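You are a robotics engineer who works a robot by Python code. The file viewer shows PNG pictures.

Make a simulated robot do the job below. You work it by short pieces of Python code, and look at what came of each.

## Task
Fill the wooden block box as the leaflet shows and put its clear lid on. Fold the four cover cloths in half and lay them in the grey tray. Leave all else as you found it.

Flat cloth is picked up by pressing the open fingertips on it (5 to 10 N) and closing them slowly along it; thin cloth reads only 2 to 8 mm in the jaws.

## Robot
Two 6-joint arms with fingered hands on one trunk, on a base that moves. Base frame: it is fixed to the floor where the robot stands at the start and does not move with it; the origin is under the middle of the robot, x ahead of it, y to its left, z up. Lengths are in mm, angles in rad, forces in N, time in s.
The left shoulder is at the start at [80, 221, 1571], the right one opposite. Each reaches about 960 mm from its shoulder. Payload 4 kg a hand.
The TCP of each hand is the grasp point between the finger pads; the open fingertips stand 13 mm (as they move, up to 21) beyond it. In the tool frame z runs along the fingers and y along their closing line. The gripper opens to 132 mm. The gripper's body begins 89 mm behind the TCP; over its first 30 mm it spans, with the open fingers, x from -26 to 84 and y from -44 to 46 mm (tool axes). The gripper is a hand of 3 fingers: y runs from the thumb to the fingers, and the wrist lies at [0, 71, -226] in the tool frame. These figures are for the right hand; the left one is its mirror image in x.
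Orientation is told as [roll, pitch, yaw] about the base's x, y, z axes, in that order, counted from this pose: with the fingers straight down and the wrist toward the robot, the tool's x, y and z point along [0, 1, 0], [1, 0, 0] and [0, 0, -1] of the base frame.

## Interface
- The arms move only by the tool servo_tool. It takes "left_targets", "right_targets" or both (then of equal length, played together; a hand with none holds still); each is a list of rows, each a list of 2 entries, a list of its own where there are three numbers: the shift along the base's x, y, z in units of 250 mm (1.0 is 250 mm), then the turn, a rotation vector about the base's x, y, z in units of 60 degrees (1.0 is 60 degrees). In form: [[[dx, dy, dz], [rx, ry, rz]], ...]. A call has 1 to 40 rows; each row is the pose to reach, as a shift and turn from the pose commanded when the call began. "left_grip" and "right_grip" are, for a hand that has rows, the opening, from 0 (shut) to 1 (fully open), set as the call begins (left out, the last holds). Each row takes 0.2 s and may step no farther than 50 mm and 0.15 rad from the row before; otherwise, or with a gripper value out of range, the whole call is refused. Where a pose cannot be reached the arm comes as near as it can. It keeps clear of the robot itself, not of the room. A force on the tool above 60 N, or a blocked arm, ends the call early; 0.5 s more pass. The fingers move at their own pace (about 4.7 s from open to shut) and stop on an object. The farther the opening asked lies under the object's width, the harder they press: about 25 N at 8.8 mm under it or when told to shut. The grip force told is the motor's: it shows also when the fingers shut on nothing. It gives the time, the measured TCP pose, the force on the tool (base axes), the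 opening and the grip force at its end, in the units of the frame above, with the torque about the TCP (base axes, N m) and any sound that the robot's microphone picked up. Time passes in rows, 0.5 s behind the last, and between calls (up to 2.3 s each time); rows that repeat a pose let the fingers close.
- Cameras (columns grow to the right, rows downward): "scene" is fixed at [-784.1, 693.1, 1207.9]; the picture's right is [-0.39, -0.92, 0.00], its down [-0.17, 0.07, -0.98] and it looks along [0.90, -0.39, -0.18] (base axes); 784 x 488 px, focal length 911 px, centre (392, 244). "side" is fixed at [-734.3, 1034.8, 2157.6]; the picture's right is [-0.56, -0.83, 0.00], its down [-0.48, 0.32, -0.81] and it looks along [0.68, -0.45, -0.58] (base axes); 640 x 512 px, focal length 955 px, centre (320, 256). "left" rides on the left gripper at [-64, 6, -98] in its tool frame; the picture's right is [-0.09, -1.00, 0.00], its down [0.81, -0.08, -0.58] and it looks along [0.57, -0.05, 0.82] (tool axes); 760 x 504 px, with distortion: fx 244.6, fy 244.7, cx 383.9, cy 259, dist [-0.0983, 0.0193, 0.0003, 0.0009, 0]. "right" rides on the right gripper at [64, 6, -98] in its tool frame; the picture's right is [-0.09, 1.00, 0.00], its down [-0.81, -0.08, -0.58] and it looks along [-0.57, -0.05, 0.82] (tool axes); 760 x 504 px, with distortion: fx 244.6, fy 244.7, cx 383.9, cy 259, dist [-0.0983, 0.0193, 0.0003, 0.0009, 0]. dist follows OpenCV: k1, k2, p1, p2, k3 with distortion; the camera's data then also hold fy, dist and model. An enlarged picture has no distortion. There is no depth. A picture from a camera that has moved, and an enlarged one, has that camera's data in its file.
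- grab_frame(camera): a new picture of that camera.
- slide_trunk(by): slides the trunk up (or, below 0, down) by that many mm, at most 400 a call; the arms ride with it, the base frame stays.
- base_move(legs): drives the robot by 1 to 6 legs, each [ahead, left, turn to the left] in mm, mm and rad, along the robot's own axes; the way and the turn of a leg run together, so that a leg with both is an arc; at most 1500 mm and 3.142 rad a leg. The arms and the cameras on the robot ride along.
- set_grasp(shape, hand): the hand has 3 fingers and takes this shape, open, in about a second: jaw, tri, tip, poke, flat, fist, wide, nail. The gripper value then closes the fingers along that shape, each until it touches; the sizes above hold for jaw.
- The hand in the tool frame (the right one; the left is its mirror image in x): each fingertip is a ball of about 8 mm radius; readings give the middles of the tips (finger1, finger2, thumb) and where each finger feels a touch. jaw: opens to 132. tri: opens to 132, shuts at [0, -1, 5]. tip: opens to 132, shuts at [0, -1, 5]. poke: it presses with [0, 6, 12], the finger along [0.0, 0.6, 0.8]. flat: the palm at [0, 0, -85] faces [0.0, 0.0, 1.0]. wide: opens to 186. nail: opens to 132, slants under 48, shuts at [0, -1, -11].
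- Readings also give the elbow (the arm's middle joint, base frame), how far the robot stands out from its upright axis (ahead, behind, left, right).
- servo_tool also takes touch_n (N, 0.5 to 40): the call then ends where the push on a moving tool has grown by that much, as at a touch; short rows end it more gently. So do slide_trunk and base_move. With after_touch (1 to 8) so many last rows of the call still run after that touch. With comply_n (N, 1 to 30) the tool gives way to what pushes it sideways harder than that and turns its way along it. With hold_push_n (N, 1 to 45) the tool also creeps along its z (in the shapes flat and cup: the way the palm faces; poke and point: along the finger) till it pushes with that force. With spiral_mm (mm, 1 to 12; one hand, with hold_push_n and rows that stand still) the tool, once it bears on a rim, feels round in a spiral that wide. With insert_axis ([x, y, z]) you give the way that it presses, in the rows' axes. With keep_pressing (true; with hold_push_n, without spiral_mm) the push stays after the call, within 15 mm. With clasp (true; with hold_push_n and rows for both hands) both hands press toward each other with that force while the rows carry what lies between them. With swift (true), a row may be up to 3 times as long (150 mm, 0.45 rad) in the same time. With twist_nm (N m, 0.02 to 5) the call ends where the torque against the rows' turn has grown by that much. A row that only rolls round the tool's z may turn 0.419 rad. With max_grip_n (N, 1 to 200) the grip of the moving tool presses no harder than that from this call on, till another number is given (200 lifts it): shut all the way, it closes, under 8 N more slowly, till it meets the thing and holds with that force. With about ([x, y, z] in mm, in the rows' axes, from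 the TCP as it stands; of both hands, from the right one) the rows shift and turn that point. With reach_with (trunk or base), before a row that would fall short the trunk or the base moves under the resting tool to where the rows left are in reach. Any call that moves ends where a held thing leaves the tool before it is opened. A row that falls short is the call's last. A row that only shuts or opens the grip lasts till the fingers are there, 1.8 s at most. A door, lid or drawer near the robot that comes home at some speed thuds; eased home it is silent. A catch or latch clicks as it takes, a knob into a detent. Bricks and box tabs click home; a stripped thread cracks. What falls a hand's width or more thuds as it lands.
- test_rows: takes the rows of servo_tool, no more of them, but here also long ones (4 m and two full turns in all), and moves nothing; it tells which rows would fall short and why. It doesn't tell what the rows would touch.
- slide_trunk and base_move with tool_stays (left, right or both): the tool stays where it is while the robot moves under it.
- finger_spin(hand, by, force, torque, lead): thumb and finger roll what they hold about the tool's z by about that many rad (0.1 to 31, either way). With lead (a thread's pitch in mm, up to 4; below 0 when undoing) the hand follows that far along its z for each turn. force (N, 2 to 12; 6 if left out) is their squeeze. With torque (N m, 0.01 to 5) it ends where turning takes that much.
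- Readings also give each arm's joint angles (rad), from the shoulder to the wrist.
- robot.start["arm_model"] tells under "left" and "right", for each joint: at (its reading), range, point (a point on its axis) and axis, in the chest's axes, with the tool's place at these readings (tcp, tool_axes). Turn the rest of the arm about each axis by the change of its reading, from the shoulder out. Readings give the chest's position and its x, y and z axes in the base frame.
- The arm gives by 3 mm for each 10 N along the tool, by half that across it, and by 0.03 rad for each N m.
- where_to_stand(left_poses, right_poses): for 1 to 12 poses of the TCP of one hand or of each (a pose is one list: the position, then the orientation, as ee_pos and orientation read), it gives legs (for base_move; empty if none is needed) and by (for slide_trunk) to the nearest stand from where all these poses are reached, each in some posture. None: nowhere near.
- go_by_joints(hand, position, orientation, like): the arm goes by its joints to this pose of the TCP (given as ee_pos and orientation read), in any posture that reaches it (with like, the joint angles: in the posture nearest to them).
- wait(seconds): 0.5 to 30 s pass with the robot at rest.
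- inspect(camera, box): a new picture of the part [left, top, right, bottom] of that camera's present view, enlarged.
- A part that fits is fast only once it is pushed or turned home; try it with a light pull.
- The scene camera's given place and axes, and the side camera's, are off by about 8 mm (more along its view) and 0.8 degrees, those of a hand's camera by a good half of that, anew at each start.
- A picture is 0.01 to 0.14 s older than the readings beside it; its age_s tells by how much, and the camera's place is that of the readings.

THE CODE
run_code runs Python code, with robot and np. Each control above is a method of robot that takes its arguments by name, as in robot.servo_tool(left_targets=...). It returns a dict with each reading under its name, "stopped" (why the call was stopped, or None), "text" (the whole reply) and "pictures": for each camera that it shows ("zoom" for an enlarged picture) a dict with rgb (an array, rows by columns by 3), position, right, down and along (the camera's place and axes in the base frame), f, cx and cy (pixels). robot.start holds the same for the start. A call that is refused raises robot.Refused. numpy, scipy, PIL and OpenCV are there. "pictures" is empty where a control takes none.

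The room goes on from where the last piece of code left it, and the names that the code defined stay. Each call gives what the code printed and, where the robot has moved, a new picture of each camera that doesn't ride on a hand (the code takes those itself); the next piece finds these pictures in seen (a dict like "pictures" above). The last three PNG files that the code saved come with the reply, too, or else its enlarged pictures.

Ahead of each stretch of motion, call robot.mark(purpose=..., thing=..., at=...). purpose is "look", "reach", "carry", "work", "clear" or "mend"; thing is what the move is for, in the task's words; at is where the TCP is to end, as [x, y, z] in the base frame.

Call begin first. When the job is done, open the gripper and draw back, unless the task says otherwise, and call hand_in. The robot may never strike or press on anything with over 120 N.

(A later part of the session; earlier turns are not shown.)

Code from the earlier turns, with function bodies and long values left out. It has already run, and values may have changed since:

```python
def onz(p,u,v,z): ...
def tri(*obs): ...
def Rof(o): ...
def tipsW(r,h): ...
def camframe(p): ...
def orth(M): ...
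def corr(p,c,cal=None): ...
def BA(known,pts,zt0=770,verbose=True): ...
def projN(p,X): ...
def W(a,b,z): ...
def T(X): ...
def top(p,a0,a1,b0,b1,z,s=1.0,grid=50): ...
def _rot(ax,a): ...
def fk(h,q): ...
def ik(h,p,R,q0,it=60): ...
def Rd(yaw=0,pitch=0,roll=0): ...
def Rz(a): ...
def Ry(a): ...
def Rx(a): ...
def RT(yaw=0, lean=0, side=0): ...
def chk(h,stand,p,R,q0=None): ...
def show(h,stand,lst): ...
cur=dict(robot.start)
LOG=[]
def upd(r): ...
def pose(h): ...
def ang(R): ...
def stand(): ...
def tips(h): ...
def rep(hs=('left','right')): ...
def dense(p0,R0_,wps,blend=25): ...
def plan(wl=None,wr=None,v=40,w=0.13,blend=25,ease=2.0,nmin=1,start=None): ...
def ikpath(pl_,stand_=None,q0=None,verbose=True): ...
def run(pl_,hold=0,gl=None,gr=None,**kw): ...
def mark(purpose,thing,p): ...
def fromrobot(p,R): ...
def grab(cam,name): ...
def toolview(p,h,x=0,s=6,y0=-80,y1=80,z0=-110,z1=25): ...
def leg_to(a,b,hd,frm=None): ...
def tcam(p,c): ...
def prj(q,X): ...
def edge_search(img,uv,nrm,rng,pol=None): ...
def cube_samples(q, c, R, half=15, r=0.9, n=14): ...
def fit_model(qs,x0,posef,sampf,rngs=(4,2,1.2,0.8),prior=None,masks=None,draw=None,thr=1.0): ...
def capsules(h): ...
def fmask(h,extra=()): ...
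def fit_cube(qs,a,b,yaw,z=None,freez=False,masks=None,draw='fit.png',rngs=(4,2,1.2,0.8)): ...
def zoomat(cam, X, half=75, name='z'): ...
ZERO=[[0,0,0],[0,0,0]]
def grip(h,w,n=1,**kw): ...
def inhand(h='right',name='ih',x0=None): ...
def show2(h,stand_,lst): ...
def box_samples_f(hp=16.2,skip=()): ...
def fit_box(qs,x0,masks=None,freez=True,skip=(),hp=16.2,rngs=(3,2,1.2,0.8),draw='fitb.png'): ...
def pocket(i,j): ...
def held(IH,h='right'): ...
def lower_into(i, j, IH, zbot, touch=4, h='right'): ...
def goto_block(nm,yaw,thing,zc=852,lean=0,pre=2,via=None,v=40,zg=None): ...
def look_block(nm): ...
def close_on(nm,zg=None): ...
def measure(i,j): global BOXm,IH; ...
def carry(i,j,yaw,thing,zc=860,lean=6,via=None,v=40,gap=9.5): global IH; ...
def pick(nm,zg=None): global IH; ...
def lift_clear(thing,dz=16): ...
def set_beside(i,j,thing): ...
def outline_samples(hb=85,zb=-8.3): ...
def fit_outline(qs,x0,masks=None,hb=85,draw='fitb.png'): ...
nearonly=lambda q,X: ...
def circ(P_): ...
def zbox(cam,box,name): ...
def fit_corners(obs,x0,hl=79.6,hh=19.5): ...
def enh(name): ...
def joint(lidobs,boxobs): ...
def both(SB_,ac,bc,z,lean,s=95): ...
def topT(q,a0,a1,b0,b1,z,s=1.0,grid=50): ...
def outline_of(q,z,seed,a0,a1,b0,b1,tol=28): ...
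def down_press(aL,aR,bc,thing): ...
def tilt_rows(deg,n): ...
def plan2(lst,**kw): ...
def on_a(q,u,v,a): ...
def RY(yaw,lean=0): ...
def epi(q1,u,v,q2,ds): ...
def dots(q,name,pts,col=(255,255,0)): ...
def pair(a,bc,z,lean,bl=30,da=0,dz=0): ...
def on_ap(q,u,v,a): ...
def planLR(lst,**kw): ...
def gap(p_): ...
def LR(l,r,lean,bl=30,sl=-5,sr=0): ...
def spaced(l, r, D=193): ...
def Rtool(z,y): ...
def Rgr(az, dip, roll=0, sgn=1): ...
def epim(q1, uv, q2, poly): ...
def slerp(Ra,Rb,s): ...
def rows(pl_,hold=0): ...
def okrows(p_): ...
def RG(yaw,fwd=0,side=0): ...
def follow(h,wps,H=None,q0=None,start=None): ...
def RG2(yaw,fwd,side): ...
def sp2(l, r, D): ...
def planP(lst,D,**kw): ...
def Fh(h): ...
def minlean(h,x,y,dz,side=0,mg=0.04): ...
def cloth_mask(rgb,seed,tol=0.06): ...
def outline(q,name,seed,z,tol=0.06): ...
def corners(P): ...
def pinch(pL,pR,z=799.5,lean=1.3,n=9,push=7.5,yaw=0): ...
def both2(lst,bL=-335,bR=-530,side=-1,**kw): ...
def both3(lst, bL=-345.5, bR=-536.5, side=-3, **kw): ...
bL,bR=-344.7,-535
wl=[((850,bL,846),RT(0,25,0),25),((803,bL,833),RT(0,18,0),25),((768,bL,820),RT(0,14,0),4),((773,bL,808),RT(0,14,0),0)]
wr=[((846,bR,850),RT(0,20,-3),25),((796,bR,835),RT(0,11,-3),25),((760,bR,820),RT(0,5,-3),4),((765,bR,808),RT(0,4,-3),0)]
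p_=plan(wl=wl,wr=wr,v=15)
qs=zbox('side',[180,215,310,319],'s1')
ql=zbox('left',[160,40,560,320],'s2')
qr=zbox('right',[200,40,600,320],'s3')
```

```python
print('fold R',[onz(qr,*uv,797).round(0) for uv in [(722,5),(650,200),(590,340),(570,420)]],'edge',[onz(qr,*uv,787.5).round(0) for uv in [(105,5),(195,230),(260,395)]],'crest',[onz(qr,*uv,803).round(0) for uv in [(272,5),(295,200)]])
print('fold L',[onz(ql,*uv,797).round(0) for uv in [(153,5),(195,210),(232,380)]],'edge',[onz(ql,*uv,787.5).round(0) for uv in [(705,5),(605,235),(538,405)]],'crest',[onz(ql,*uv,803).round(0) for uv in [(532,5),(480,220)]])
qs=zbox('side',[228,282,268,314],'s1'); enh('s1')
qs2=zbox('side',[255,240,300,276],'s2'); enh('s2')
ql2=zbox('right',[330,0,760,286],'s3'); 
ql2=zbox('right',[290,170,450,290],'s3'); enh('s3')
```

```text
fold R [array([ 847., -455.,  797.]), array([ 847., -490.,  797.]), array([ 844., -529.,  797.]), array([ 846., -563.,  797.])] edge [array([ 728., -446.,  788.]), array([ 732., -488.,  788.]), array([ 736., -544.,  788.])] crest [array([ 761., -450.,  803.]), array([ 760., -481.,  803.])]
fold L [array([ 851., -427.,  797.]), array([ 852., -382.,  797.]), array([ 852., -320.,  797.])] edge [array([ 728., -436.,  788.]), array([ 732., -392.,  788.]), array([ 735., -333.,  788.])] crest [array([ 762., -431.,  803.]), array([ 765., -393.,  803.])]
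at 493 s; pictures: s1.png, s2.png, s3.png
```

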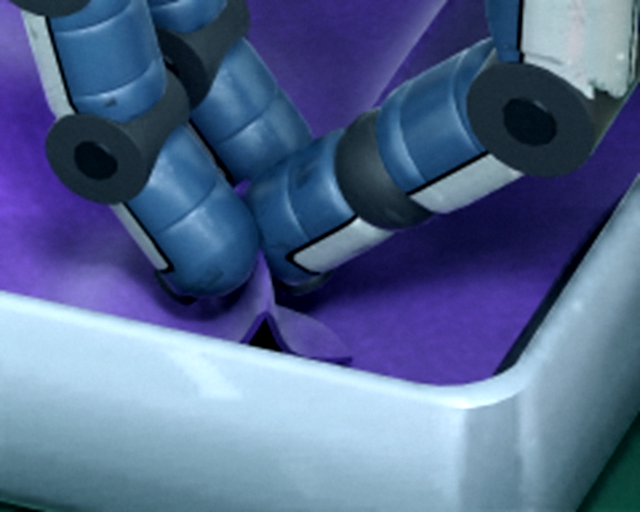

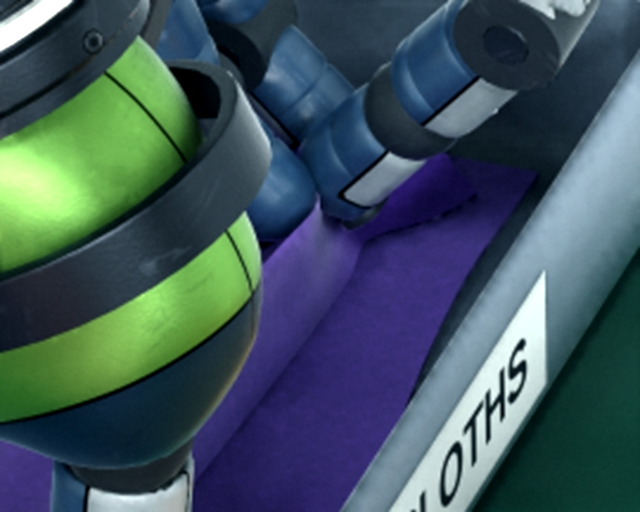

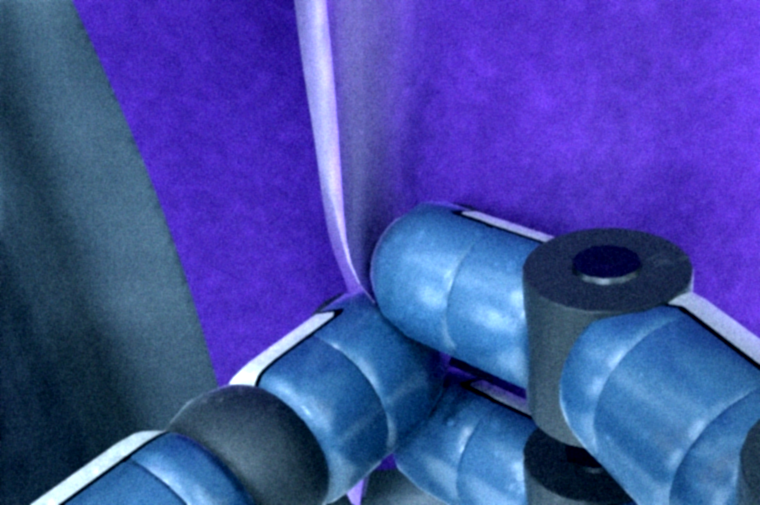

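```python
pl,Rl=pose('left'); pr,Rr=pose('right')
mark('clear','purple cover cloth',(pr[0]+4,pr[1],860))
upd(robot.servo_tool(left_targets=[ZERO]*2,right_targets=[ZERO]*2,left_grip=14/132,right_grip=14/132)); rep()
p_=plan(wl=[((pl[0]+3,pl[1],850),RT(0,17,0),15),((770,-300,885),RT(0,19,0),30),((700,55,885),RT(0,16,0),0)],
        wr=[((pr[0]+3,pr[1],850),RT(0,12,-3),15),((770,-495,885),RT(0,18,-2),30),((700,-146,885),RT(0,16,0),0)],v=40,ease=3)
gap(p_); ikpath(p_); okrows(p_)
p1={h:p_[h][:3] for h in p_}
print([x[0].round(0) for x in p_['right'][:5]])
mark('reach','cream cover cloth',(793,198,797))
run(p_,gl=30,gr=30); rep()
qs=zbox('side',[180,215,310,319],'s1'); enh('s1')
qc=zbox('scene',[235,240,415,330],'s2'); enh('s2')
qs3=zbox('side',[0,400,200,512],'s3')
```

```text
t 494.6 stopped None stand [ 310.1 -245.2    0.5 1538.3]
  left [ 772.6 -343.5  808.1] ypr [ 0.18 13.58  0.04] w 15.0 g 0.1 F [-0.26 -0.18  0.3 ] M [-0.   -0.02  0.04] tips [[-12.1, 15.4, 4.7], [11.9, 15.2, 5.4], [0.1, -15.7, 3.5]]
  right [ 765.4 -535.4  807.5] ypr [ 0.17  3.79 -2.68] w 14.5 g 0.1 F [ 0.33  0.62 -0.1 ] M [-0.11  0.05  0.02] tips [[12.4, 14.9, 5.2], [-12.8, 14.9, 5.2], [0.3, -15.7, 3.7]]
gap [192. 192. 192. 194. 196. 196. 197. 198. 198. 199. 199. 200. 201. 201. 201.]
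left 15 rows; max err 0.0 min marg 0.03 maxdq 0.23 min b of arm -344 end q [ 0.23 -0.14  1.7  -0.11 -1.97 -0.26] 
right 15 rows; max err 0.0 min marg 0.05 maxdq 0.18 min b of arm -527 end q [-0.79  0.19  1.33  0.31 -1.81  0.82] 
[array([ 766., -535.,  814.]), array([ 767., -535.,  832.]), array([ 769., -525.,  859.]), array([ 769., -496.,  880.]), array([ 763., -460.,  885.])]
t 498.9 stopped None stand [ 310.1 -245.2    0.5 1538.3]
  left [700.8  54.5 884.5] ypr [-0.21 15.87  0.05] w 30.4 g 0.1 F [-0.26 -0.18  0.7 ] M [-0.   -0.02  0.  ] tips [[-12.3, 22.8, 4.5], [12.1, 22.8, 4.8], [0.1, -24.0, 4.5]]
  right [ 699.9 -144.7  885.3] ypr [-0.44 15.81 -0.4 ] w 29.8 g 0.1 F [ 0.76  1.05 -0.4 ] M [-0.2   0.12 -0.03] tips [[12.1, 22.6, 5.0], [-11.8, 23.1, 5.3], [-0.5, -24.0, 3.8]]
at 499 s; pictures: scene, side, s1.png, s2.png, s3.png
```

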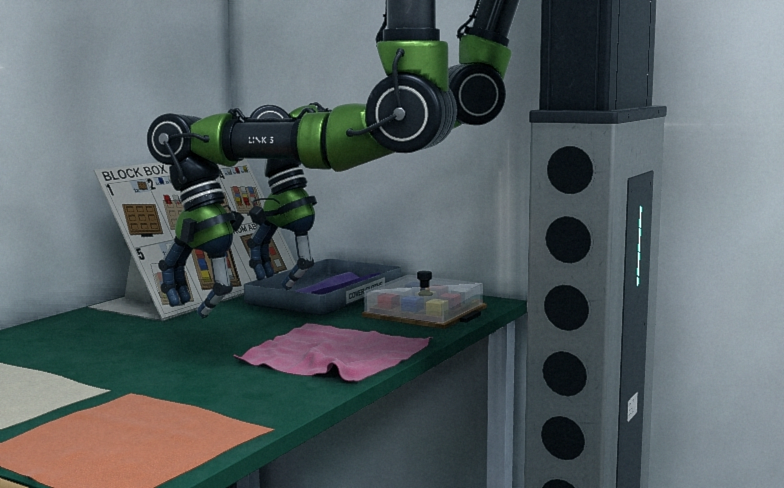

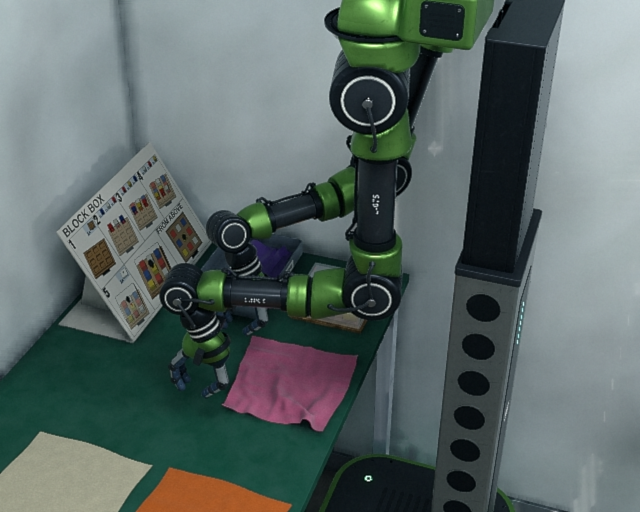

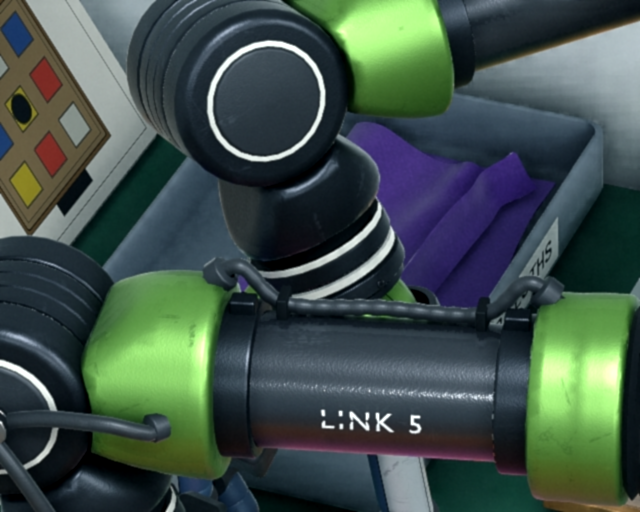

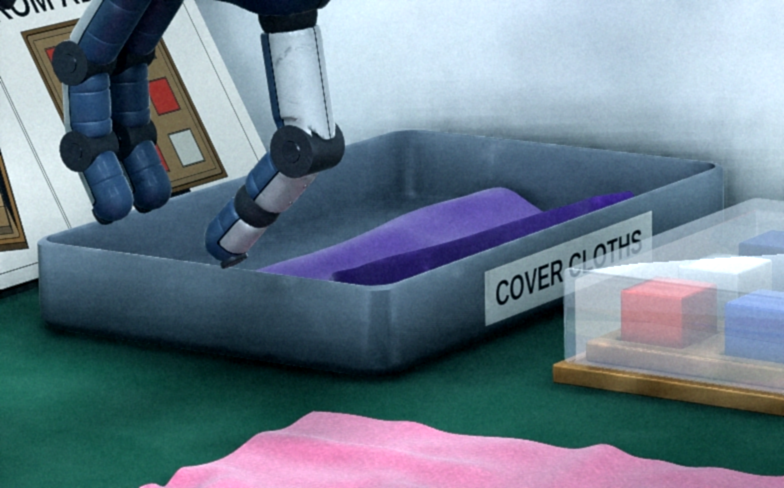

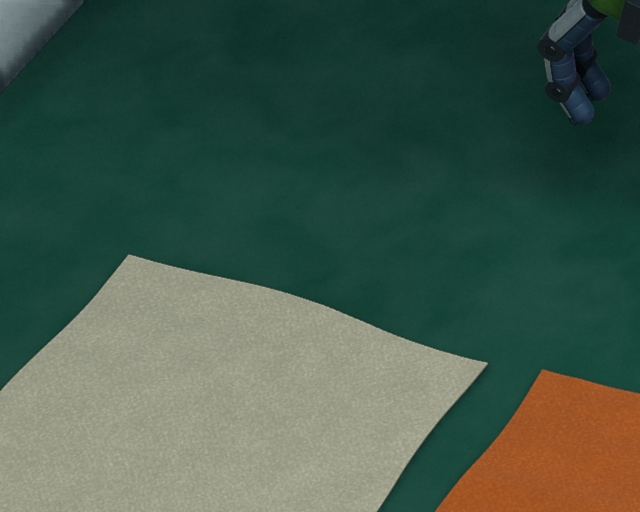

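```python
print('cream nearR',onz(qs3,487,363,784.3),'edge',onz(qs3,430,432,784.3),onz(qs3,378,511,784.3),'farR',onz(qs3,128,255,784.3), 'side',onz(qs3,400,338,784.3))
mark('reach','cream cover cloth',(793,198,797))
upd(robot.base_move(legs=[leg_to(400,100,0.0)])); rep()
qs=zbox('side',[180,215,310,319],'s1'); enh('s1')
ql=tcam(grab('left','s2'),'left'); qr=tcam(grab('right','s3'),'right')
```

```text
cream nearR [736.76 185.21 784.3 ] edge [742.84 244.08 784.3 ] [742.37 305.56 784.3 ] farR [988.66 181.6  784.3 ] side [795.57 185.2  784.3 ]
t 505.6 stopped stopped in leg 1: the robot was blocked (the scanner: something stands in the base's way); the commanded pose is now the measured one stand [ 395.8   89.8    0.1 1538.3]
  left [791.2 386.5 884.8] ypr [-0.66 15.98 -0.18] w 30.4 g 0.0 F [-0.32 -0.26  0.5 ] M [ 0.02 -0.07  0.05] tips [[-12.3, 22.8, 4.5], [12.1, 22.8, 4.8], [0.1, -24.0, 4.5]]
  right [789.3 187.7 885.5] ypr [-0.86 15.81 -0.51] w 29.8 g 0.0 F [ 0.42  1.43 -0.7 ] M [-0.24  0.05 -0.04] tips [[12.1, 22.6, 5.0], [-11.8, 23.1, 5.3], [-0.5, -24.0, 3.8]]
at 506 s; pictures: scene, side, s1.png, s2.png, s3.png
```

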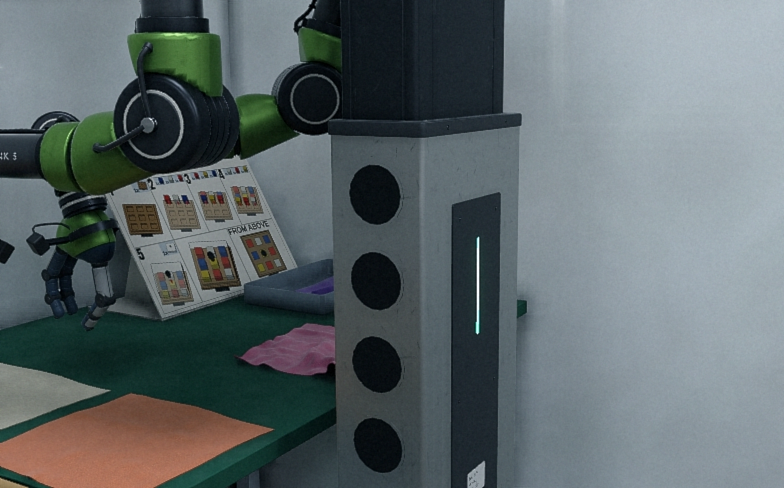

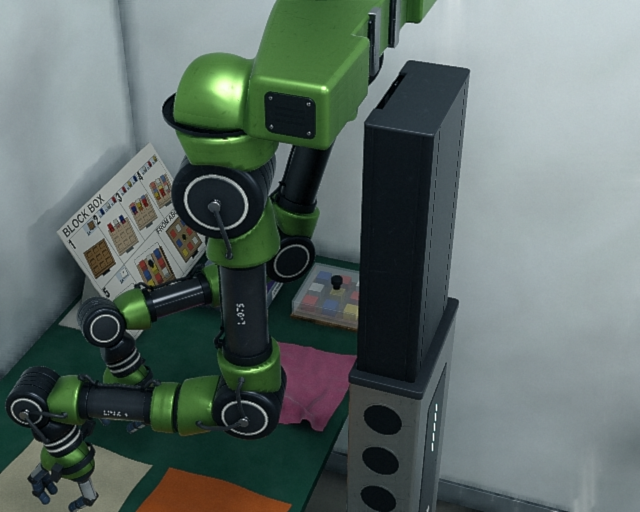

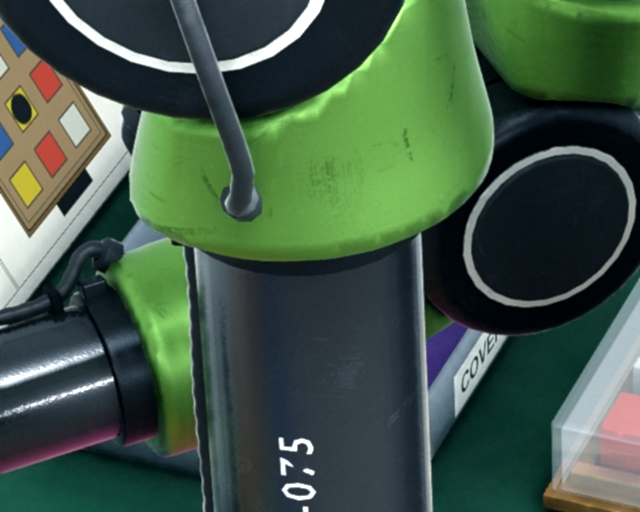

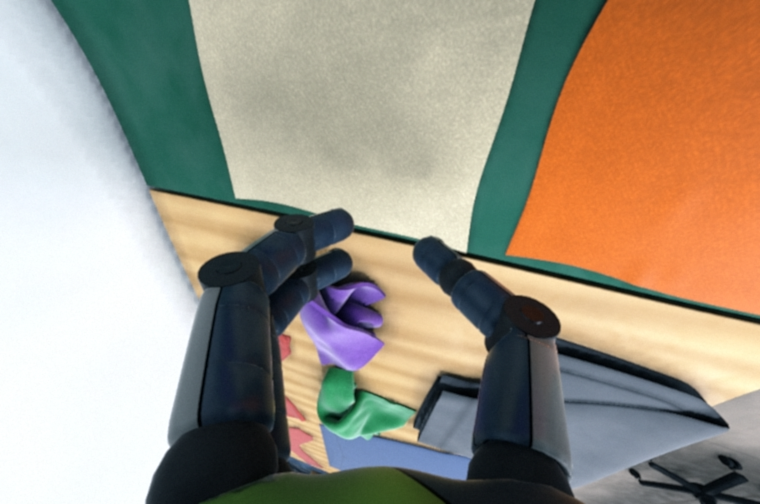

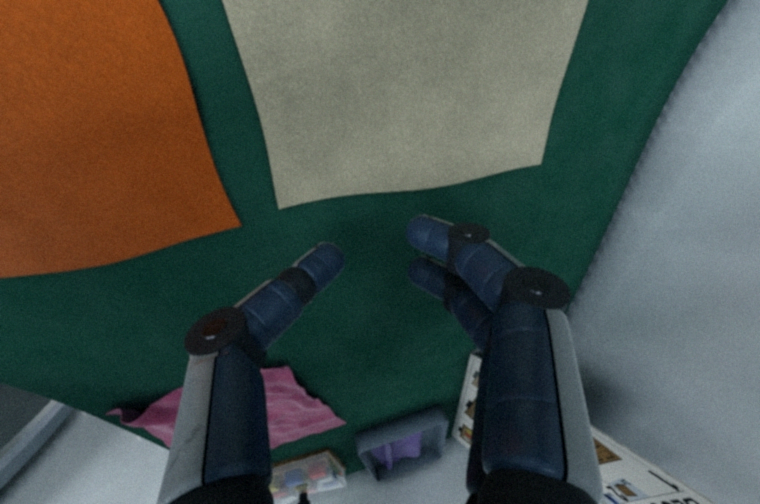

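```python
print('L corner',onz(ql,467,252,784.3).round(1),'near',[onz(ql,*uv,784.3).round(1) for uv in [(470,215),(478,180),(497,125),(533,5)]],'side',[onz(ql,*uv,784.3).round(1) for uv in [(410,238),(360,226),(234,197)]])
print('R corner',onz(qr,279,209,784.3).round(1),'near',[onz(qr,*uv,784.3).round(1) for uv in [(273,180),(262,130),(243,70),(223,3)]],'side',[onz(qr,*uv,784.3).round(1) for uv in [(340,197),(420,189),(542,163)]])
print('orange farL',onz(ql,505,255,784.3).round(1),'farR',onz(qr,241,226,784.3).round(1))
qz=zbox('right',[345,395,465,490],'s1'); enh('s1')
```

```text
L corner [736.7 432.5 784.3] near [array([743.9, 397.4, 784.3]), array([745.7, 368.2, 784.3]), array([743.5, 328.6, 784.3]), array([742.5, 264.2, 784.3])] side [array([789.9, 431.1, 784.3]), array([839.4, 429.9, 784.3]), array([989. , 426.3, 784.3])]
R corner [733.7 185.4 784.3] near [array([736.6, 208.3, 784.3]), array([740.1, 242.5, 784.3]), array([739.9, 277.4, 784.3]), array([740.4, 308.4, 784.3])] side [array([782.8, 184.8, 784.3]), array([852.4, 178.2, 784.3]), array([984.4, 182.8, 784.3])]
orange farL [704.6 427.  784.3] farR [700.9 178.5 784.3]
at 506 s; pictures: s1.png
```

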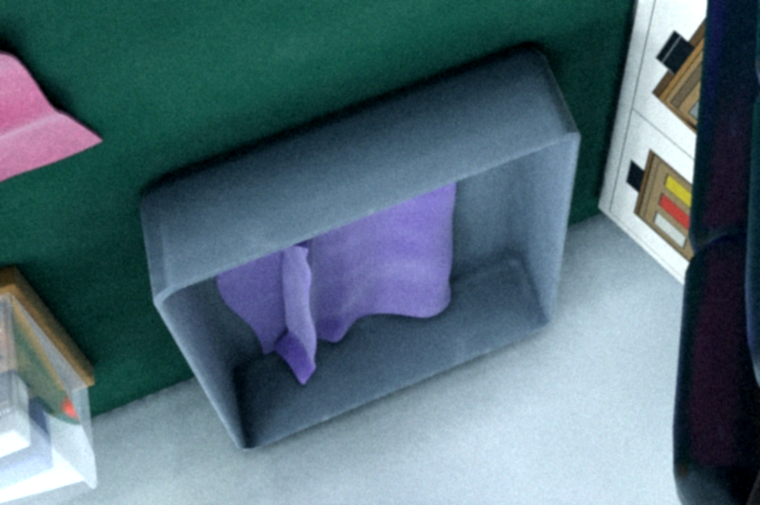

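```python
mark('reach','cream cover cloth',(789,209,795))
p_=plan(wl=[((793,407,825),RT(0,4,0),15),((793,407,800),RT(0,0.5,0),0)],wr=[((789,209,825),RT(0,4,0),15),((789,209,800),RT(0,0.3,0),0)],v=16,ease=3)
gap(p_); ikpath(p_); okrows(p_); run(p_,gl=62,gr=62); rep()
upd(robot.servo_tool(left_targets=[ZERO]*4,right_targets=[ZERO]*4,hold_push_n=7)); rep()
ql=tcam(grab('left','s1'),'left'); qr=tcam(grab('right','s2'),'right')
print(tips('left').round(1),tips('right').round(1))
```

```text
gap [199. 199. 198. 198. 198. 198. 198. 198. 198.]
left 9 rows; max err 0.0 min marg 0.03 maxdq 0.11 min b of arm 309 end q [ 0.24  0.13  1.12 -0.17 -1.92 -0.25] 
right 9 rows; max err 3.2 min marg 0.18 maxdq 0.30 min b of arm -50 end q [-0.73  0.66  0.25  0.44 -1.48  0.56] [0. 0. 0. 0. 0. 0. 0. 0. 3.]
t 508.5 stopped None stand [ 395.7   89.9    0.1 1538.4]
  left [793.3 407.5 800. ] ypr [-0.11  0.69  0.17] w 61.4 g 0.0 F [-0.15  0.48  0.8 ] M [-0.1  -0.04  0.02] tips [[-11.9, 39.3, 5.3], [12.7, 39.1, 4.4], [0.6, -39.8, 4.2]]
  right [789.4 209.3 799.9] ypr [0.06 0.29 0.11] w 61.4 g 0.0 F [-0.07  0.92 -0.3 ] M [-0.14  0.    0.02] tips [[11.9, 37.8, 5.3], [-12.1, 39.2, 5.2], [0.5, -40.4, 4.2]]
t 509.4 stopped None stand [ 395.7   89.9    0.1 1538.4]
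  left [793.  406.6 798. ] ypr [-0.11  0.69  0.17] w 61.4 g 0.1 F [0.47 0.65 0.8 ] M [-0.14  0.05  0.01] tips [[-11.9, 39.3, 5.3], [12.7, 39.1, 4.4], [0.6, -39.8, 4.2]]
  right [789.  208.2 798.8] ypr [0.06 0.29 0.11] w 61.4 g 0.1 F [-0.05  0.78 -0.3 ] M [-0.12  0.    0.02] tips [[11.9, 37.8, 5.3], [-12.1, 39.2, 5.2], [0.5, -40.4, 4.2]]
[[832.3 394.6 793.1]
 [832.1 419.2 794.1]
 [753.2 407.3 793.3]] [[826.8 220.1 793.7]
 [828.2 196.1 793.8]
 [748.6 208.6 794.4]]
at 509 s; pictures: scene, side, s1.png, s2.png
```

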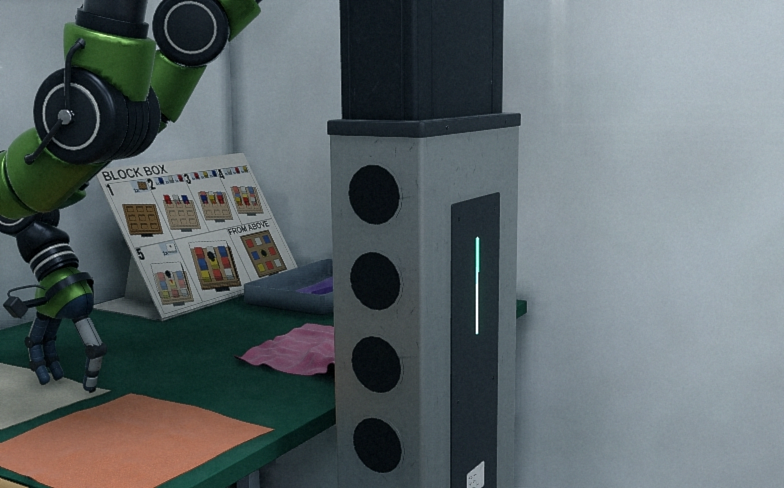

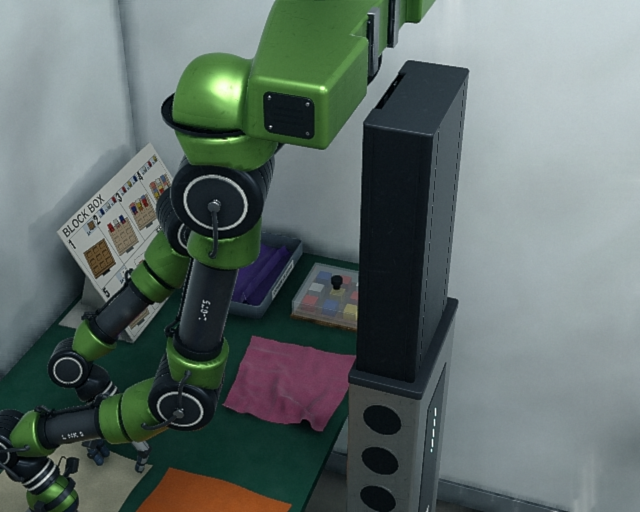

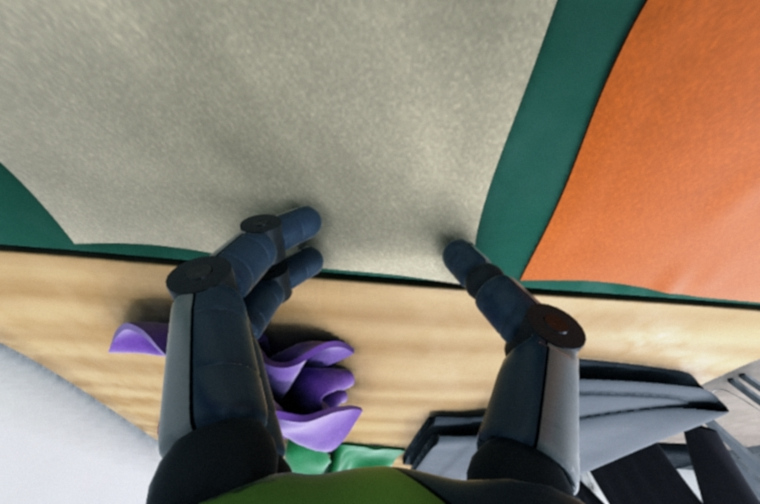

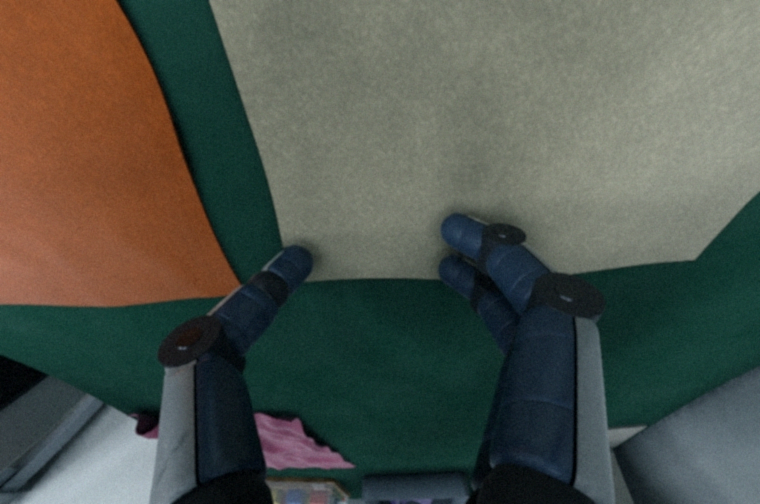

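```python
print(cur['text'][-500:])
a0,b0,hd,H=stand()
for dH in (-10,-15,-20,-25):
    pp={'left':[(np.array([793,407,800.]),RT(0,0.5,0)),(np.array([793,407,790.]),RT(0,0.5,0))],'right':[(np.array([789,209,800.]),RT(0,0.3,0)),(np.array([789,209,790.]),RT(0,0.3,0))]}
    print(dH); ikpath(pp,(a0,b0,hd,H+dH))
```

```text
approached as far as the arm can: row 1 (row 1: the arm is stretched; short by 0.0 mm and 0.0 rad)
left joints allow a turn about the tool's z of: [2.793, -3.316]
right joints allow a turn about the tool's z of: [2.094, 0.0]
trunk travel left (down, up): [-791.0, 49.0]
robot x, y, heading: [267.1, 305.5, 0.631]
stands out: [530.0, 290.0, 360.0, 320.0]
chest position: [271.5, 310.4, 1538.4]
chest axes: [[0.8094, 0.5873, -0.0023], [-0.5873, 0.8094, -0.0012], [0.0011, 0.0023, 1.0]]
stops so far: 1
-10
left 2 rows; max err 0.0 min marg 0.06 maxdq 0.05 min b of arm 330 end q [ 0.24  0.13  1.11 -0.16 -1.91 -0.25] 
right 2 rows; max err 23.3 min marg 0.00 maxdq 0.18 min b of arm 46 end q [-0.73  0.68  0.21  0.44 -1.46  0.55] [23.  3.]
-15
left 2 rows; max err 0.0 min marg 0.04 maxdq 0.05 min b of arm 330 end q [ 0.24  0.12  1.14 -0.17 -1.93 -0.25] 
right 2 rows; max err 1189.3 min marg 0.00 maxdq 3.54 min b of arm 44 end q [-0.65  2.16  0.03  1.35 -2.   -3.  ] [1189. 1152.]
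-20
left 2 rows; max err 0.0 min marg 0.02 maxdq 0.07 min b of arm 329 end q [ 0.24  0.11  1.16 -0.17 -1.95 -0.25] 
right 2 rows; max err 1187.2 min marg 0.00 maxdq 3.54 min b of arm 45 end q [-0.65  2.16  0.03  1.33 -1.99 -3.  ] [1187. 1147.]
-25
left 2 rows; max err 0.0 min marg 0.01 maxdq 0.09 min b of arm 329 end q [ 0.24  0.11  1.19 -0.17 -1.97 -0.26] 
right 2 rows; max err 1184.4 min marg 0.00 maxdq 3.54 min b of arm 45 end q [-0.65  2.16  0.03  1.31 -1.99 -3.  ] [1184. 1143.]
at 509 s; pictures: none, as the robot has not moved
```

```python
qq={'left':np.array(cur['left_joint angles']),'right':np.array(cur['right_joint angles'])}; qq['right'][3]=0.6; qq['right'][1]=0.45
ikpath(pp,(a0,b0,hd,H-16),qq)
mark('reach','cream cover cloth',(789,209,795))
upd(robot.slide_trunk(by=-16,tool_stays='both')); rep(); print(cur['right_joint angles'])
upd(robot.servo_tool(left_targets=[ZERO]*4,right_targets=[ZERO]*4,hold_push_n=7)); rep()
print(tips('left').round(1),tips('right').round(1))
```

```text
left 2 rows; max err 0.0 min marg 0.04 maxdq 0.06 min b of arm 330 end q [ 0.24  0.12  1.14 -0.17 -1.94 -0.25] 
right 2 rows; max err 0.0 min marg 0.29 maxdq 0.19 min b of arm 22 end q [-0.73  0.63  0.32  0.44 -1.52  0.58] 
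t 512.3 stopped None stand [ 395.7   89.9    0.1 1538.3]
  left [792.7 406.7 798.2] ypr [-0.11  0.69  0.17] w 61.4 g 0.0 F [0.45 0.79 1.  ] M [-0.16  0.03  0.01] tips [[-11.9, 39.3, 5.3], [12.7, 39.1, 4.4], [0.6, -39.8, 4.2]]
  right [788.7 208.1 798.8] ypr [0.06 0.29 0.11] w 61.4 g 0.1 F [-0.15  0.98 -0.1 ] M [-0.15 -0.02  0.01] tips [[11.9, 37.8, 5.3], [-12.1, 39.2, 5.2], [0.5, -40.4, 4.2]]
[-0.731, 0.679, 0.0, 0.211, 0.443, -1.456, 0.546]
t 512.9 stopped None stand [ 395.7   89.9    0.1 1538.3]
  left [793.  407.1 796.3] ypr [-0.11  0.69  0.17] w 61.4 g 0.1 F [0.29 0.4  0.9 ] M [-0.11  0.05  0.04] tips [[-11.9, 39.3, 5.3], [12.7, 39.1, 4.4], [0.6, -39.8, 4.2]]
  right [788.1 207.1 797.4] ypr [0.06 0.29 0.11] w 61.4 g 0.1 F [0.24 1.18 0.  ] M [-0.19  0.04  0.03] tips [[11.9, 37.8, 5.3], [-12.1, 39.2, 5.2], [0.5, -40.4, 4.2]]
[[832.3 395.1 791.4]
 [832.1 419.7 792.4]
 [753.2 407.8 791.6]] [[825.9 219.  792.3]
 [827.3 195.  792.4]
 [747.7 207.5 793. ]]
at 513 s; pictures: scene, side
```

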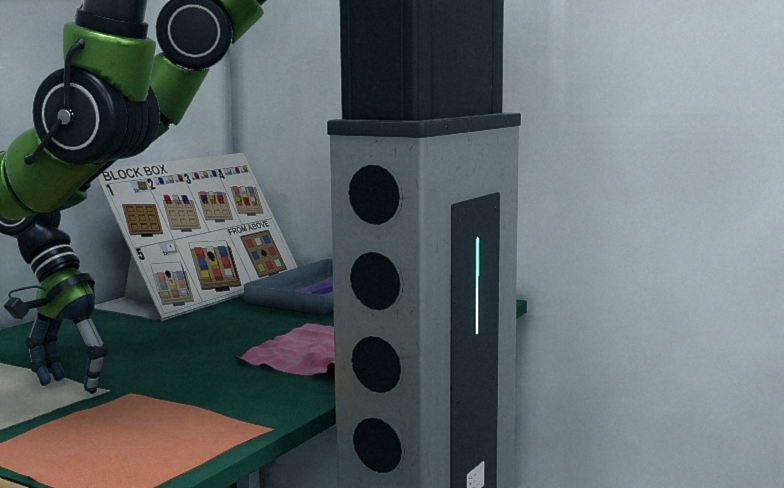

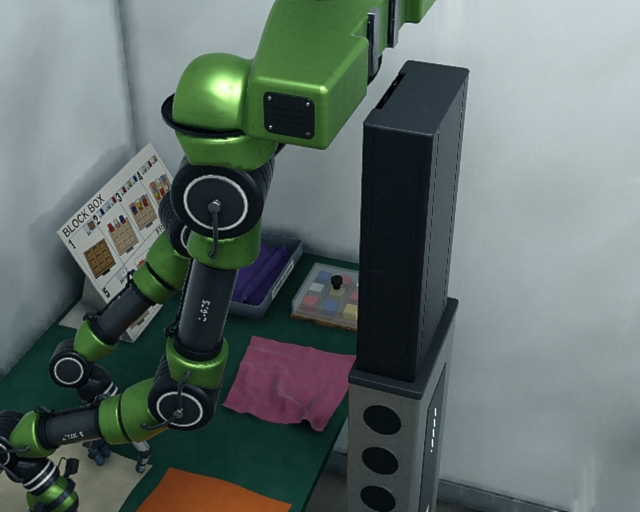

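```python
print(LOG[-2]['text'][-900:]); print('-----'); print(LOG[-1]['text'][-700:])
print(robot.start['arm_model']['right']['range'])
```

```text
gertips: [[-11.9, 39.3, 5.3], [12.7, 39.1, 4.4], [0.6, -39.8, 4.2]]
left_joint angles: [0.244, 0.11, 0.0, 1.141, -0.168, -1.915, -0.246]
left_elbow: [255.0, 593.0, 1170.0]
right_ee_pos: [515.3, 632.3, 798.8]
right_orientation: [0.002, -0.005, 0.63]
right_wrist_force: [-0.7, 0.7, -0.1]
right_torque: [-0.11, -0.1, 0.01]
right_width: 61.4
right_grasp_force: 0.1
right_shape: jaw
right_fingertips: [[11.9, 37.8, 5.3], [-12.1, 39.2, 5.2], [0.5, -40.4, 4.2]]
right_joint angles: [-0.731, 0.679, 0.0, 0.211, 0.443, -1.456, 0.546]
right_elbow: [520.0, 434.0, 1271.0]
right hand out of reach, approached as far as the arm can: row 1
trunk travel left (down, up): [-791.0, 49.0]
robot x, y, heading: [267.1, 305.5, 0.631]
stands out: [530.0, 290.0, 360.0, 320.0]
chest position: [271.4, 310.2, 1538.3]
chest axes: [[0.8094, 0.5873, -0.0022], [-0.5873, 0.8094, -0.0011], [0.0011, 0.0022, 1.0]]
stops so far: 1
-----
ingertips: [[11.9, 37.8, 5.3], [-12.1, 39.2, 5.2], [0.5, -40.4, 4.2]]
right_joint angles: [-0.731, 0.675, 0.0, 0.213, 0.443, -1.452, 0.545]
right_elbow: [520.0, 433.0, 1270.0]
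right hand out of reach, approached as far as the arm can: row 1 (row 1: the arm is stretched; short by 0.0 mm and 0.0 rad)
left joints allow a turn about the tool's z of: [2.793, -3.316]
right joints allow a turn about the tool's z of: [2.094, 0.0]
trunk travel left (down, up): [-791.0, 49.0]
robot x, y, heading: [267.1, 305.5, 0.631]
stands out: [520.0, 290.0, 360.0, 320.0]
chest position: [271.5, 310.3, 1538.3]
chest axes: [[0.8094, 0.5872, -0.0022], [-0.5873, 0.8094, -0.0012], [0.0011, 0.0022, 1.0]]
stops so far: 1
[[-1.8675, 1.8675], [-1.15192, 2.16421], [0.0, 0.0], [0.03491, 2.56563], [-2.86234, 2.86234], [-2.00713, 2.00713], [-3.00197, 3.00197]]
at 513 s; pictures: none, as the robot has not moved
```

```python
mark('mend','cream cover cloth',(789,209,800))
p_=plan(wl=[((793,407,818),RT(0,2.5,0),0)],wr=[((789,209,818),RT(0,0.3,0),0)],v=12,ease=1); run(p_); rep(); print(cur['right_joint angles'])
upd(robot.slide_trunk(by=-16)); 
p_=plan(wl=[((793,407,799.5),RT(0,0.5,0),0)],wr=[((789,209,799.5),RT(0,0.3,0),0)],v=6,ease=1); run(p_); rep()
mark('reach','cream cover cloth',(789,209,795))
upd(robot.servo_tool(left_targets=[ZERO]*4,right_targets=[ZERO]*4,hold_push_n=7)); rep(); print(cur['right_joint angles'],cur['left_joint angles'])
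print(tips('left').round(1),tips('right').round(1))
```

```text
t 514.2 stopped None stand [ 395.7   89.9    0.1 1538.1]
  left [793.2 406.9 817.7] ypr [-0.12  2.18 -0.12] w 61.4 g 0.0 F [-0.03  0.64  0.1 ] M [-0.11 -0.    0.03] tips [[-11.9, 39.3, 5.3], [12.7, 39.1, 4.4], [0.6, -39.8, 4.2]]
  right [789.4 209.2 817.8] ypr [0.06 0.29 0.11] w 61.4 g 0.0 F [-0.32  1.1  -0.6 ] M [-0.19 -0.04  0.03] tips [[11.9, 37.8, 5.3], [-12.1, 39.2, 5.2], [0.5, -40.4, 4.2]]
[-0.733, 0.52, 0.0, 0.59, 0.443, -1.651, 0.641]
t 516.2 stopped None stand [ 395.7   89.9    0.1 1522.3]
  left [793.3 406.2 799.7] ypr [0.34 0.29 0.  ] w 61.4 g 0.1 F [0.65 0.89 0.3 ] M [-0.15  0.11  0.04] tips [[-11.9, 39.3, 5.3], [12.7, 39.1, 4.4], [0.6, -39.8, 4.2]]
  right [789.4 209.7 799.4] ypr [ 0.05  0.52 -0.4 ] w 61.4 g 0.1 F [0.23 0.82 0.1 ] M [-0.13  0.03  0.02] tips [[11.9, 37.8, 5.3], [-12.1, 39.2, 5.2], [0.5, -40.4, 4.2]]
t 517.5 stopped None stand [ 395.8   89.8    0.1 1522.6]
  left [793.4 406.7 795.4] ypr [0.46 0.17 0.12] w 61.7 g 0.1 F [-0.37  3.24  7.7 ] M [-0.16  0.14  0.07] tips [[-11.9, 39.3, 5.3], [12.7, 39.1, 4.4], [0.6, -39.8, 4.2]]
  right [789.6 208.8 794.6] ypr [ 0.17  0.29 -0.51] w 61.6 g 0.2 F [-0.04 -2.94 11.7 ] M [-0.18  0.17  0.06] tips [[11.9, 37.8, 5.3], [-11.8, 37.9, 4.9], [0.5, -40.4, 4.2]]
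[-0.735, 0.581, 0.0, 0.449, 0.435, -1.585, 0.614] [0.248, 0.105, 0.0, 1.183, -0.166, -1.962, -0.248]
[[832.9 395.1 790.2]
 [832.5 419.7 791.1]
 [753.7 407.  791.1]] [[827.4 220.8 789.4]
 [827.5 197.1 790. ]
 [749.2 209.2 790.2]]
at 517 s; pictures: scene, side
```

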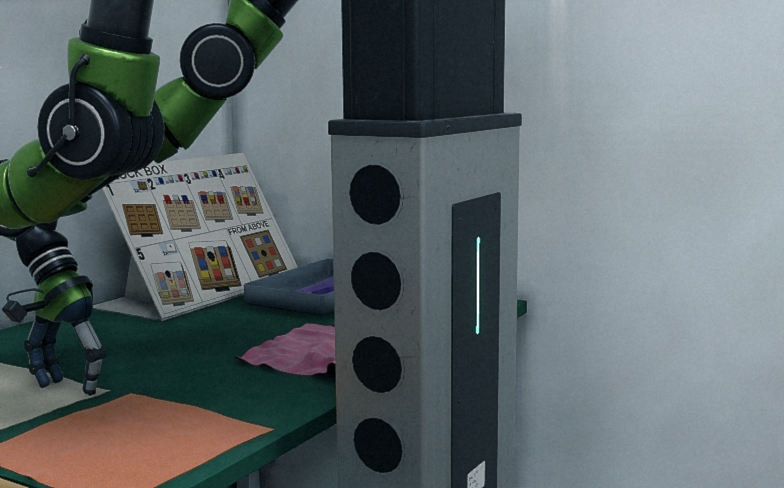

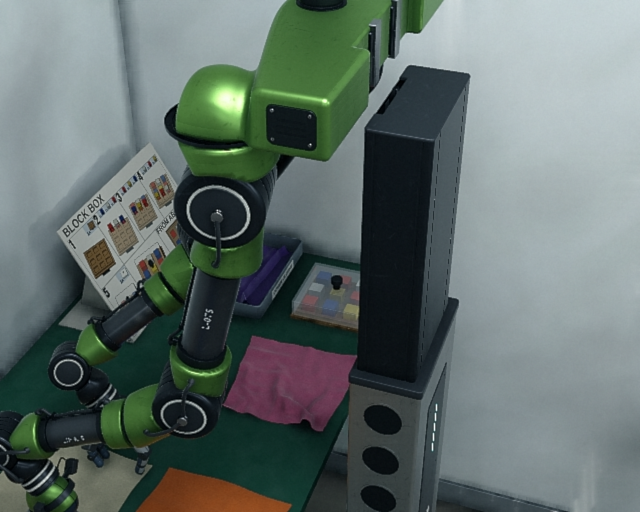

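```python
upd(robot.servo_tool(left_targets=[ZERO]*3,right_targets=[ZERO]*3,left_grip=20/132,right_grip=20/132,hold_push_n=7,max_grip_n=25)); rep()
print(tips('left').round(1),tips('right').round(1))
ql=zbox('left',[270,120,510,280],'s1'); enh('s1'); qr=zbox('right',[260,120,500,280],'s2'); enh('s2')
qc=zbox('scene',[0,350,130,431],'s3'); enh('s3')
```

```text
t 519.3 stopped None stand [ 395.7   89.9    0.1 1522.4]
  left [793.5 405.7 794.1] ypr [ 0.34  0.4  -0.11] w 13.2 g 3.9 F [0.53 0.73 7.3 ] M [-0.25  0.03  0.04] tips [[-11.6, 6.1, 1.8], [11.9, 8.2, 3.0], [0.4, -9.1, -0.1]]
  right [790.3 209.8 792. ] ypr [-0.06  0.57 -0.29] w 13.1 g 4.0 F [0.6  1.17 5.2 ] M [-0.19 -0.    0.03] tips [[11.8, 6.8, 2.0], [-11.8, 6.1, 1.8], [-0.5, -10.0, 0.5]]
[[799.6 394.2 792.4]
 [801.6 417.7 791.1]
 [784.4 406.1 794.1]] [[797.1 221.6 790. ]
 [796.4 198.  790.3]
 [780.3 209.3 791.4]]
at 520 s; pictures: scene, side, s1.png, s2.png, s3.png
```

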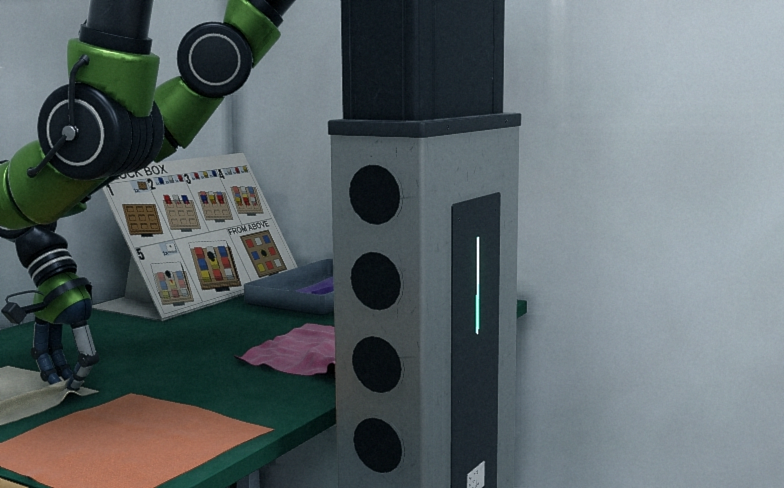

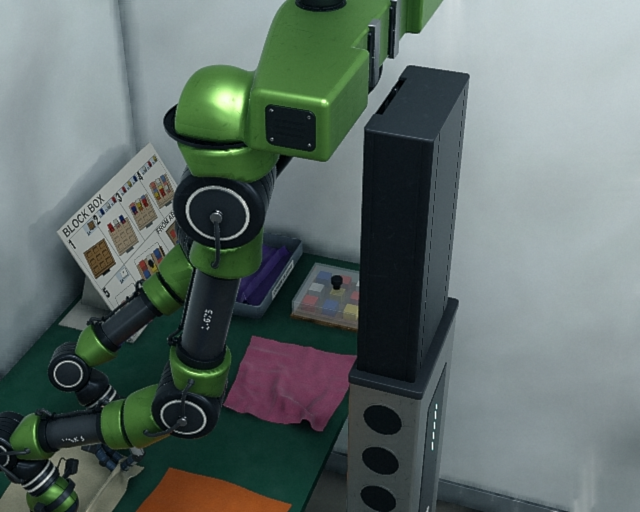

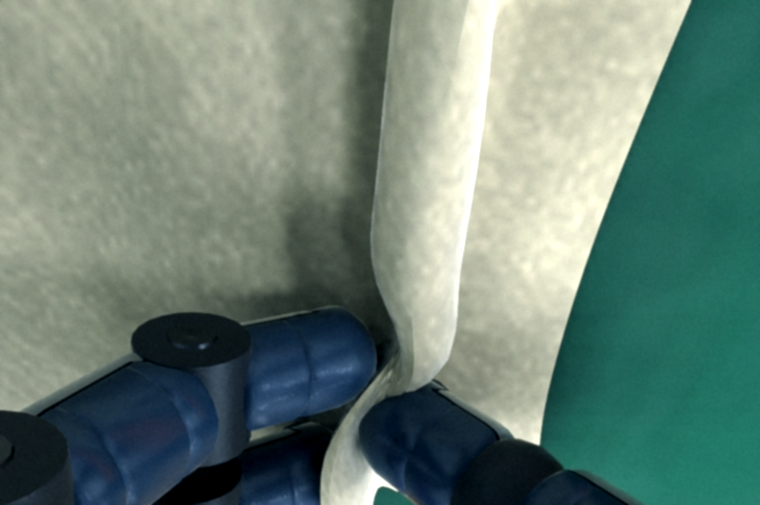

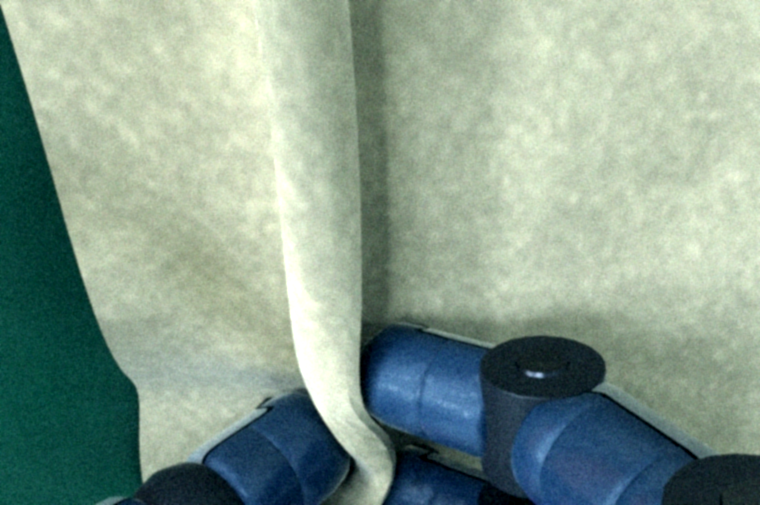

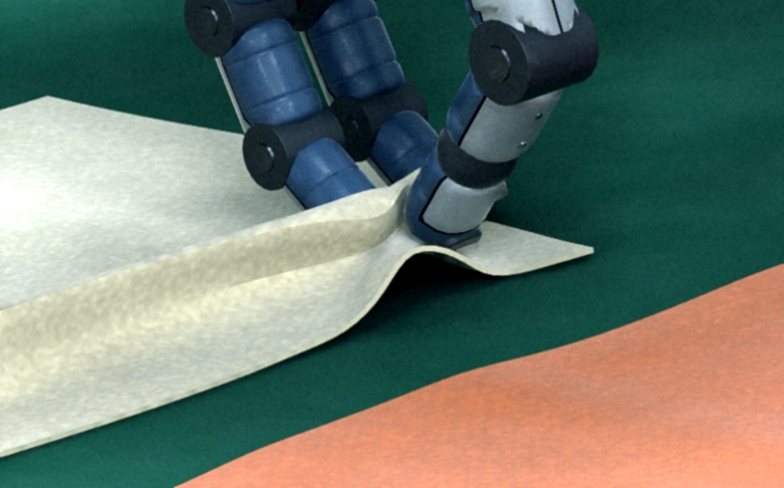

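```python
upd(robot.servo_tool(left_targets=[ZERO]*2,right_targets=[ZERO]*2,left_grip=0,right_grip=0,hold_push_n=4,max_grip_n=20)); rep()
mark('carry','cream cover cloth',(830,-535,805))
pl,_=pose('left'); pr,_=pose('right')
p_=plan(wl=[((pl[0],pl[1],812),RT(0,4,0),8),((pl[0]+5,pl[1],860),RT(0,16,0),0)],wr=[((pr[0]+1,pr[1],812),RT(0,4,0),8),((pl[0]+5,pr[1],860),RT(0,16,0),0)],v=14,ease=2)
gap(p_); ikpath(p_); okrows(p_); run(p_); rep()
ql=zbox('left',[270,120,510,280],'s1'); enh('s1'); qr=zbox('right',[260,120,500,280],'s2'); enh('s2')
qc=zbox('scene',[0,320,160,420],'s3'); enh('s3')
```

```text
t 520.9 stopped None stand [ 395.9   89.9    0.1 1522.3]
  left [794.  406.2 793.6] ypr [ 0.34  0.4  -0.11] w 8.0 g 20.1 F [ 1.51 -0.48  3.4 ] M [-0.19 -0.    0.03] tips [[-11.5, 4.0, 3.6], [11.8, 6.5, 3.3], [-0.8, -8.8, 1.0]]
  right [791.1 209.9 792.6] ypr [ 0.05  0.63 -0.4 ] w 8.0 g 20.2 F [2.12 1.05 4.4 ] M [-0.14 -0.09  0.03] tips [[11.7, 5.6, 2.6], [-12.3, 5.5, 3.3], [0.1, -9.2, 0.8]]
gap [196. 196. 196. 196. 196. 196. 196.]
left 7 rows; max err 0.0 min marg 0.04 maxdq 0.10 min b of arm 311 end q [ 0.28 -0.1   1.63 -0.12 -1.94 -0.3 ] 
right 7 rows; max err 0.0 min marg 0.26 maxdq 0.19 min b of arm -32 end q [-0.8   0.27  1.19  0.3  -1.75  0.82] 
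t 522.8 stopped None stand [ 395.8   89.8    0.1 1522.3]
  left [798.4 406.9 858.4] ypr [-0.09 15.81 -0.14] w 7.1 g 20.1 F [ 0.01 -1.86  0.1 ] M [ 0.02 -0.01  0.04] tips [[-11.5, 4.0, 3.6], [12.4, 5.0, 2.8], [-0.4, -7.6, 1.0]]
  right [797.6 209.4 858.7] ypr [ 0.05 15.7   0.4 ] w 7.8 g 20.4 F [ 0.33  3.35 -1.  ] M [-0.29  0.03 -0.05] tips [[11.7, 5.6, 2.6], [-12.3, 5.5, 3.3], [-0.2, -8.0, 1.6]]
at 523 s; pictures: scene, side, s1.png, s2.png, s3.png
```

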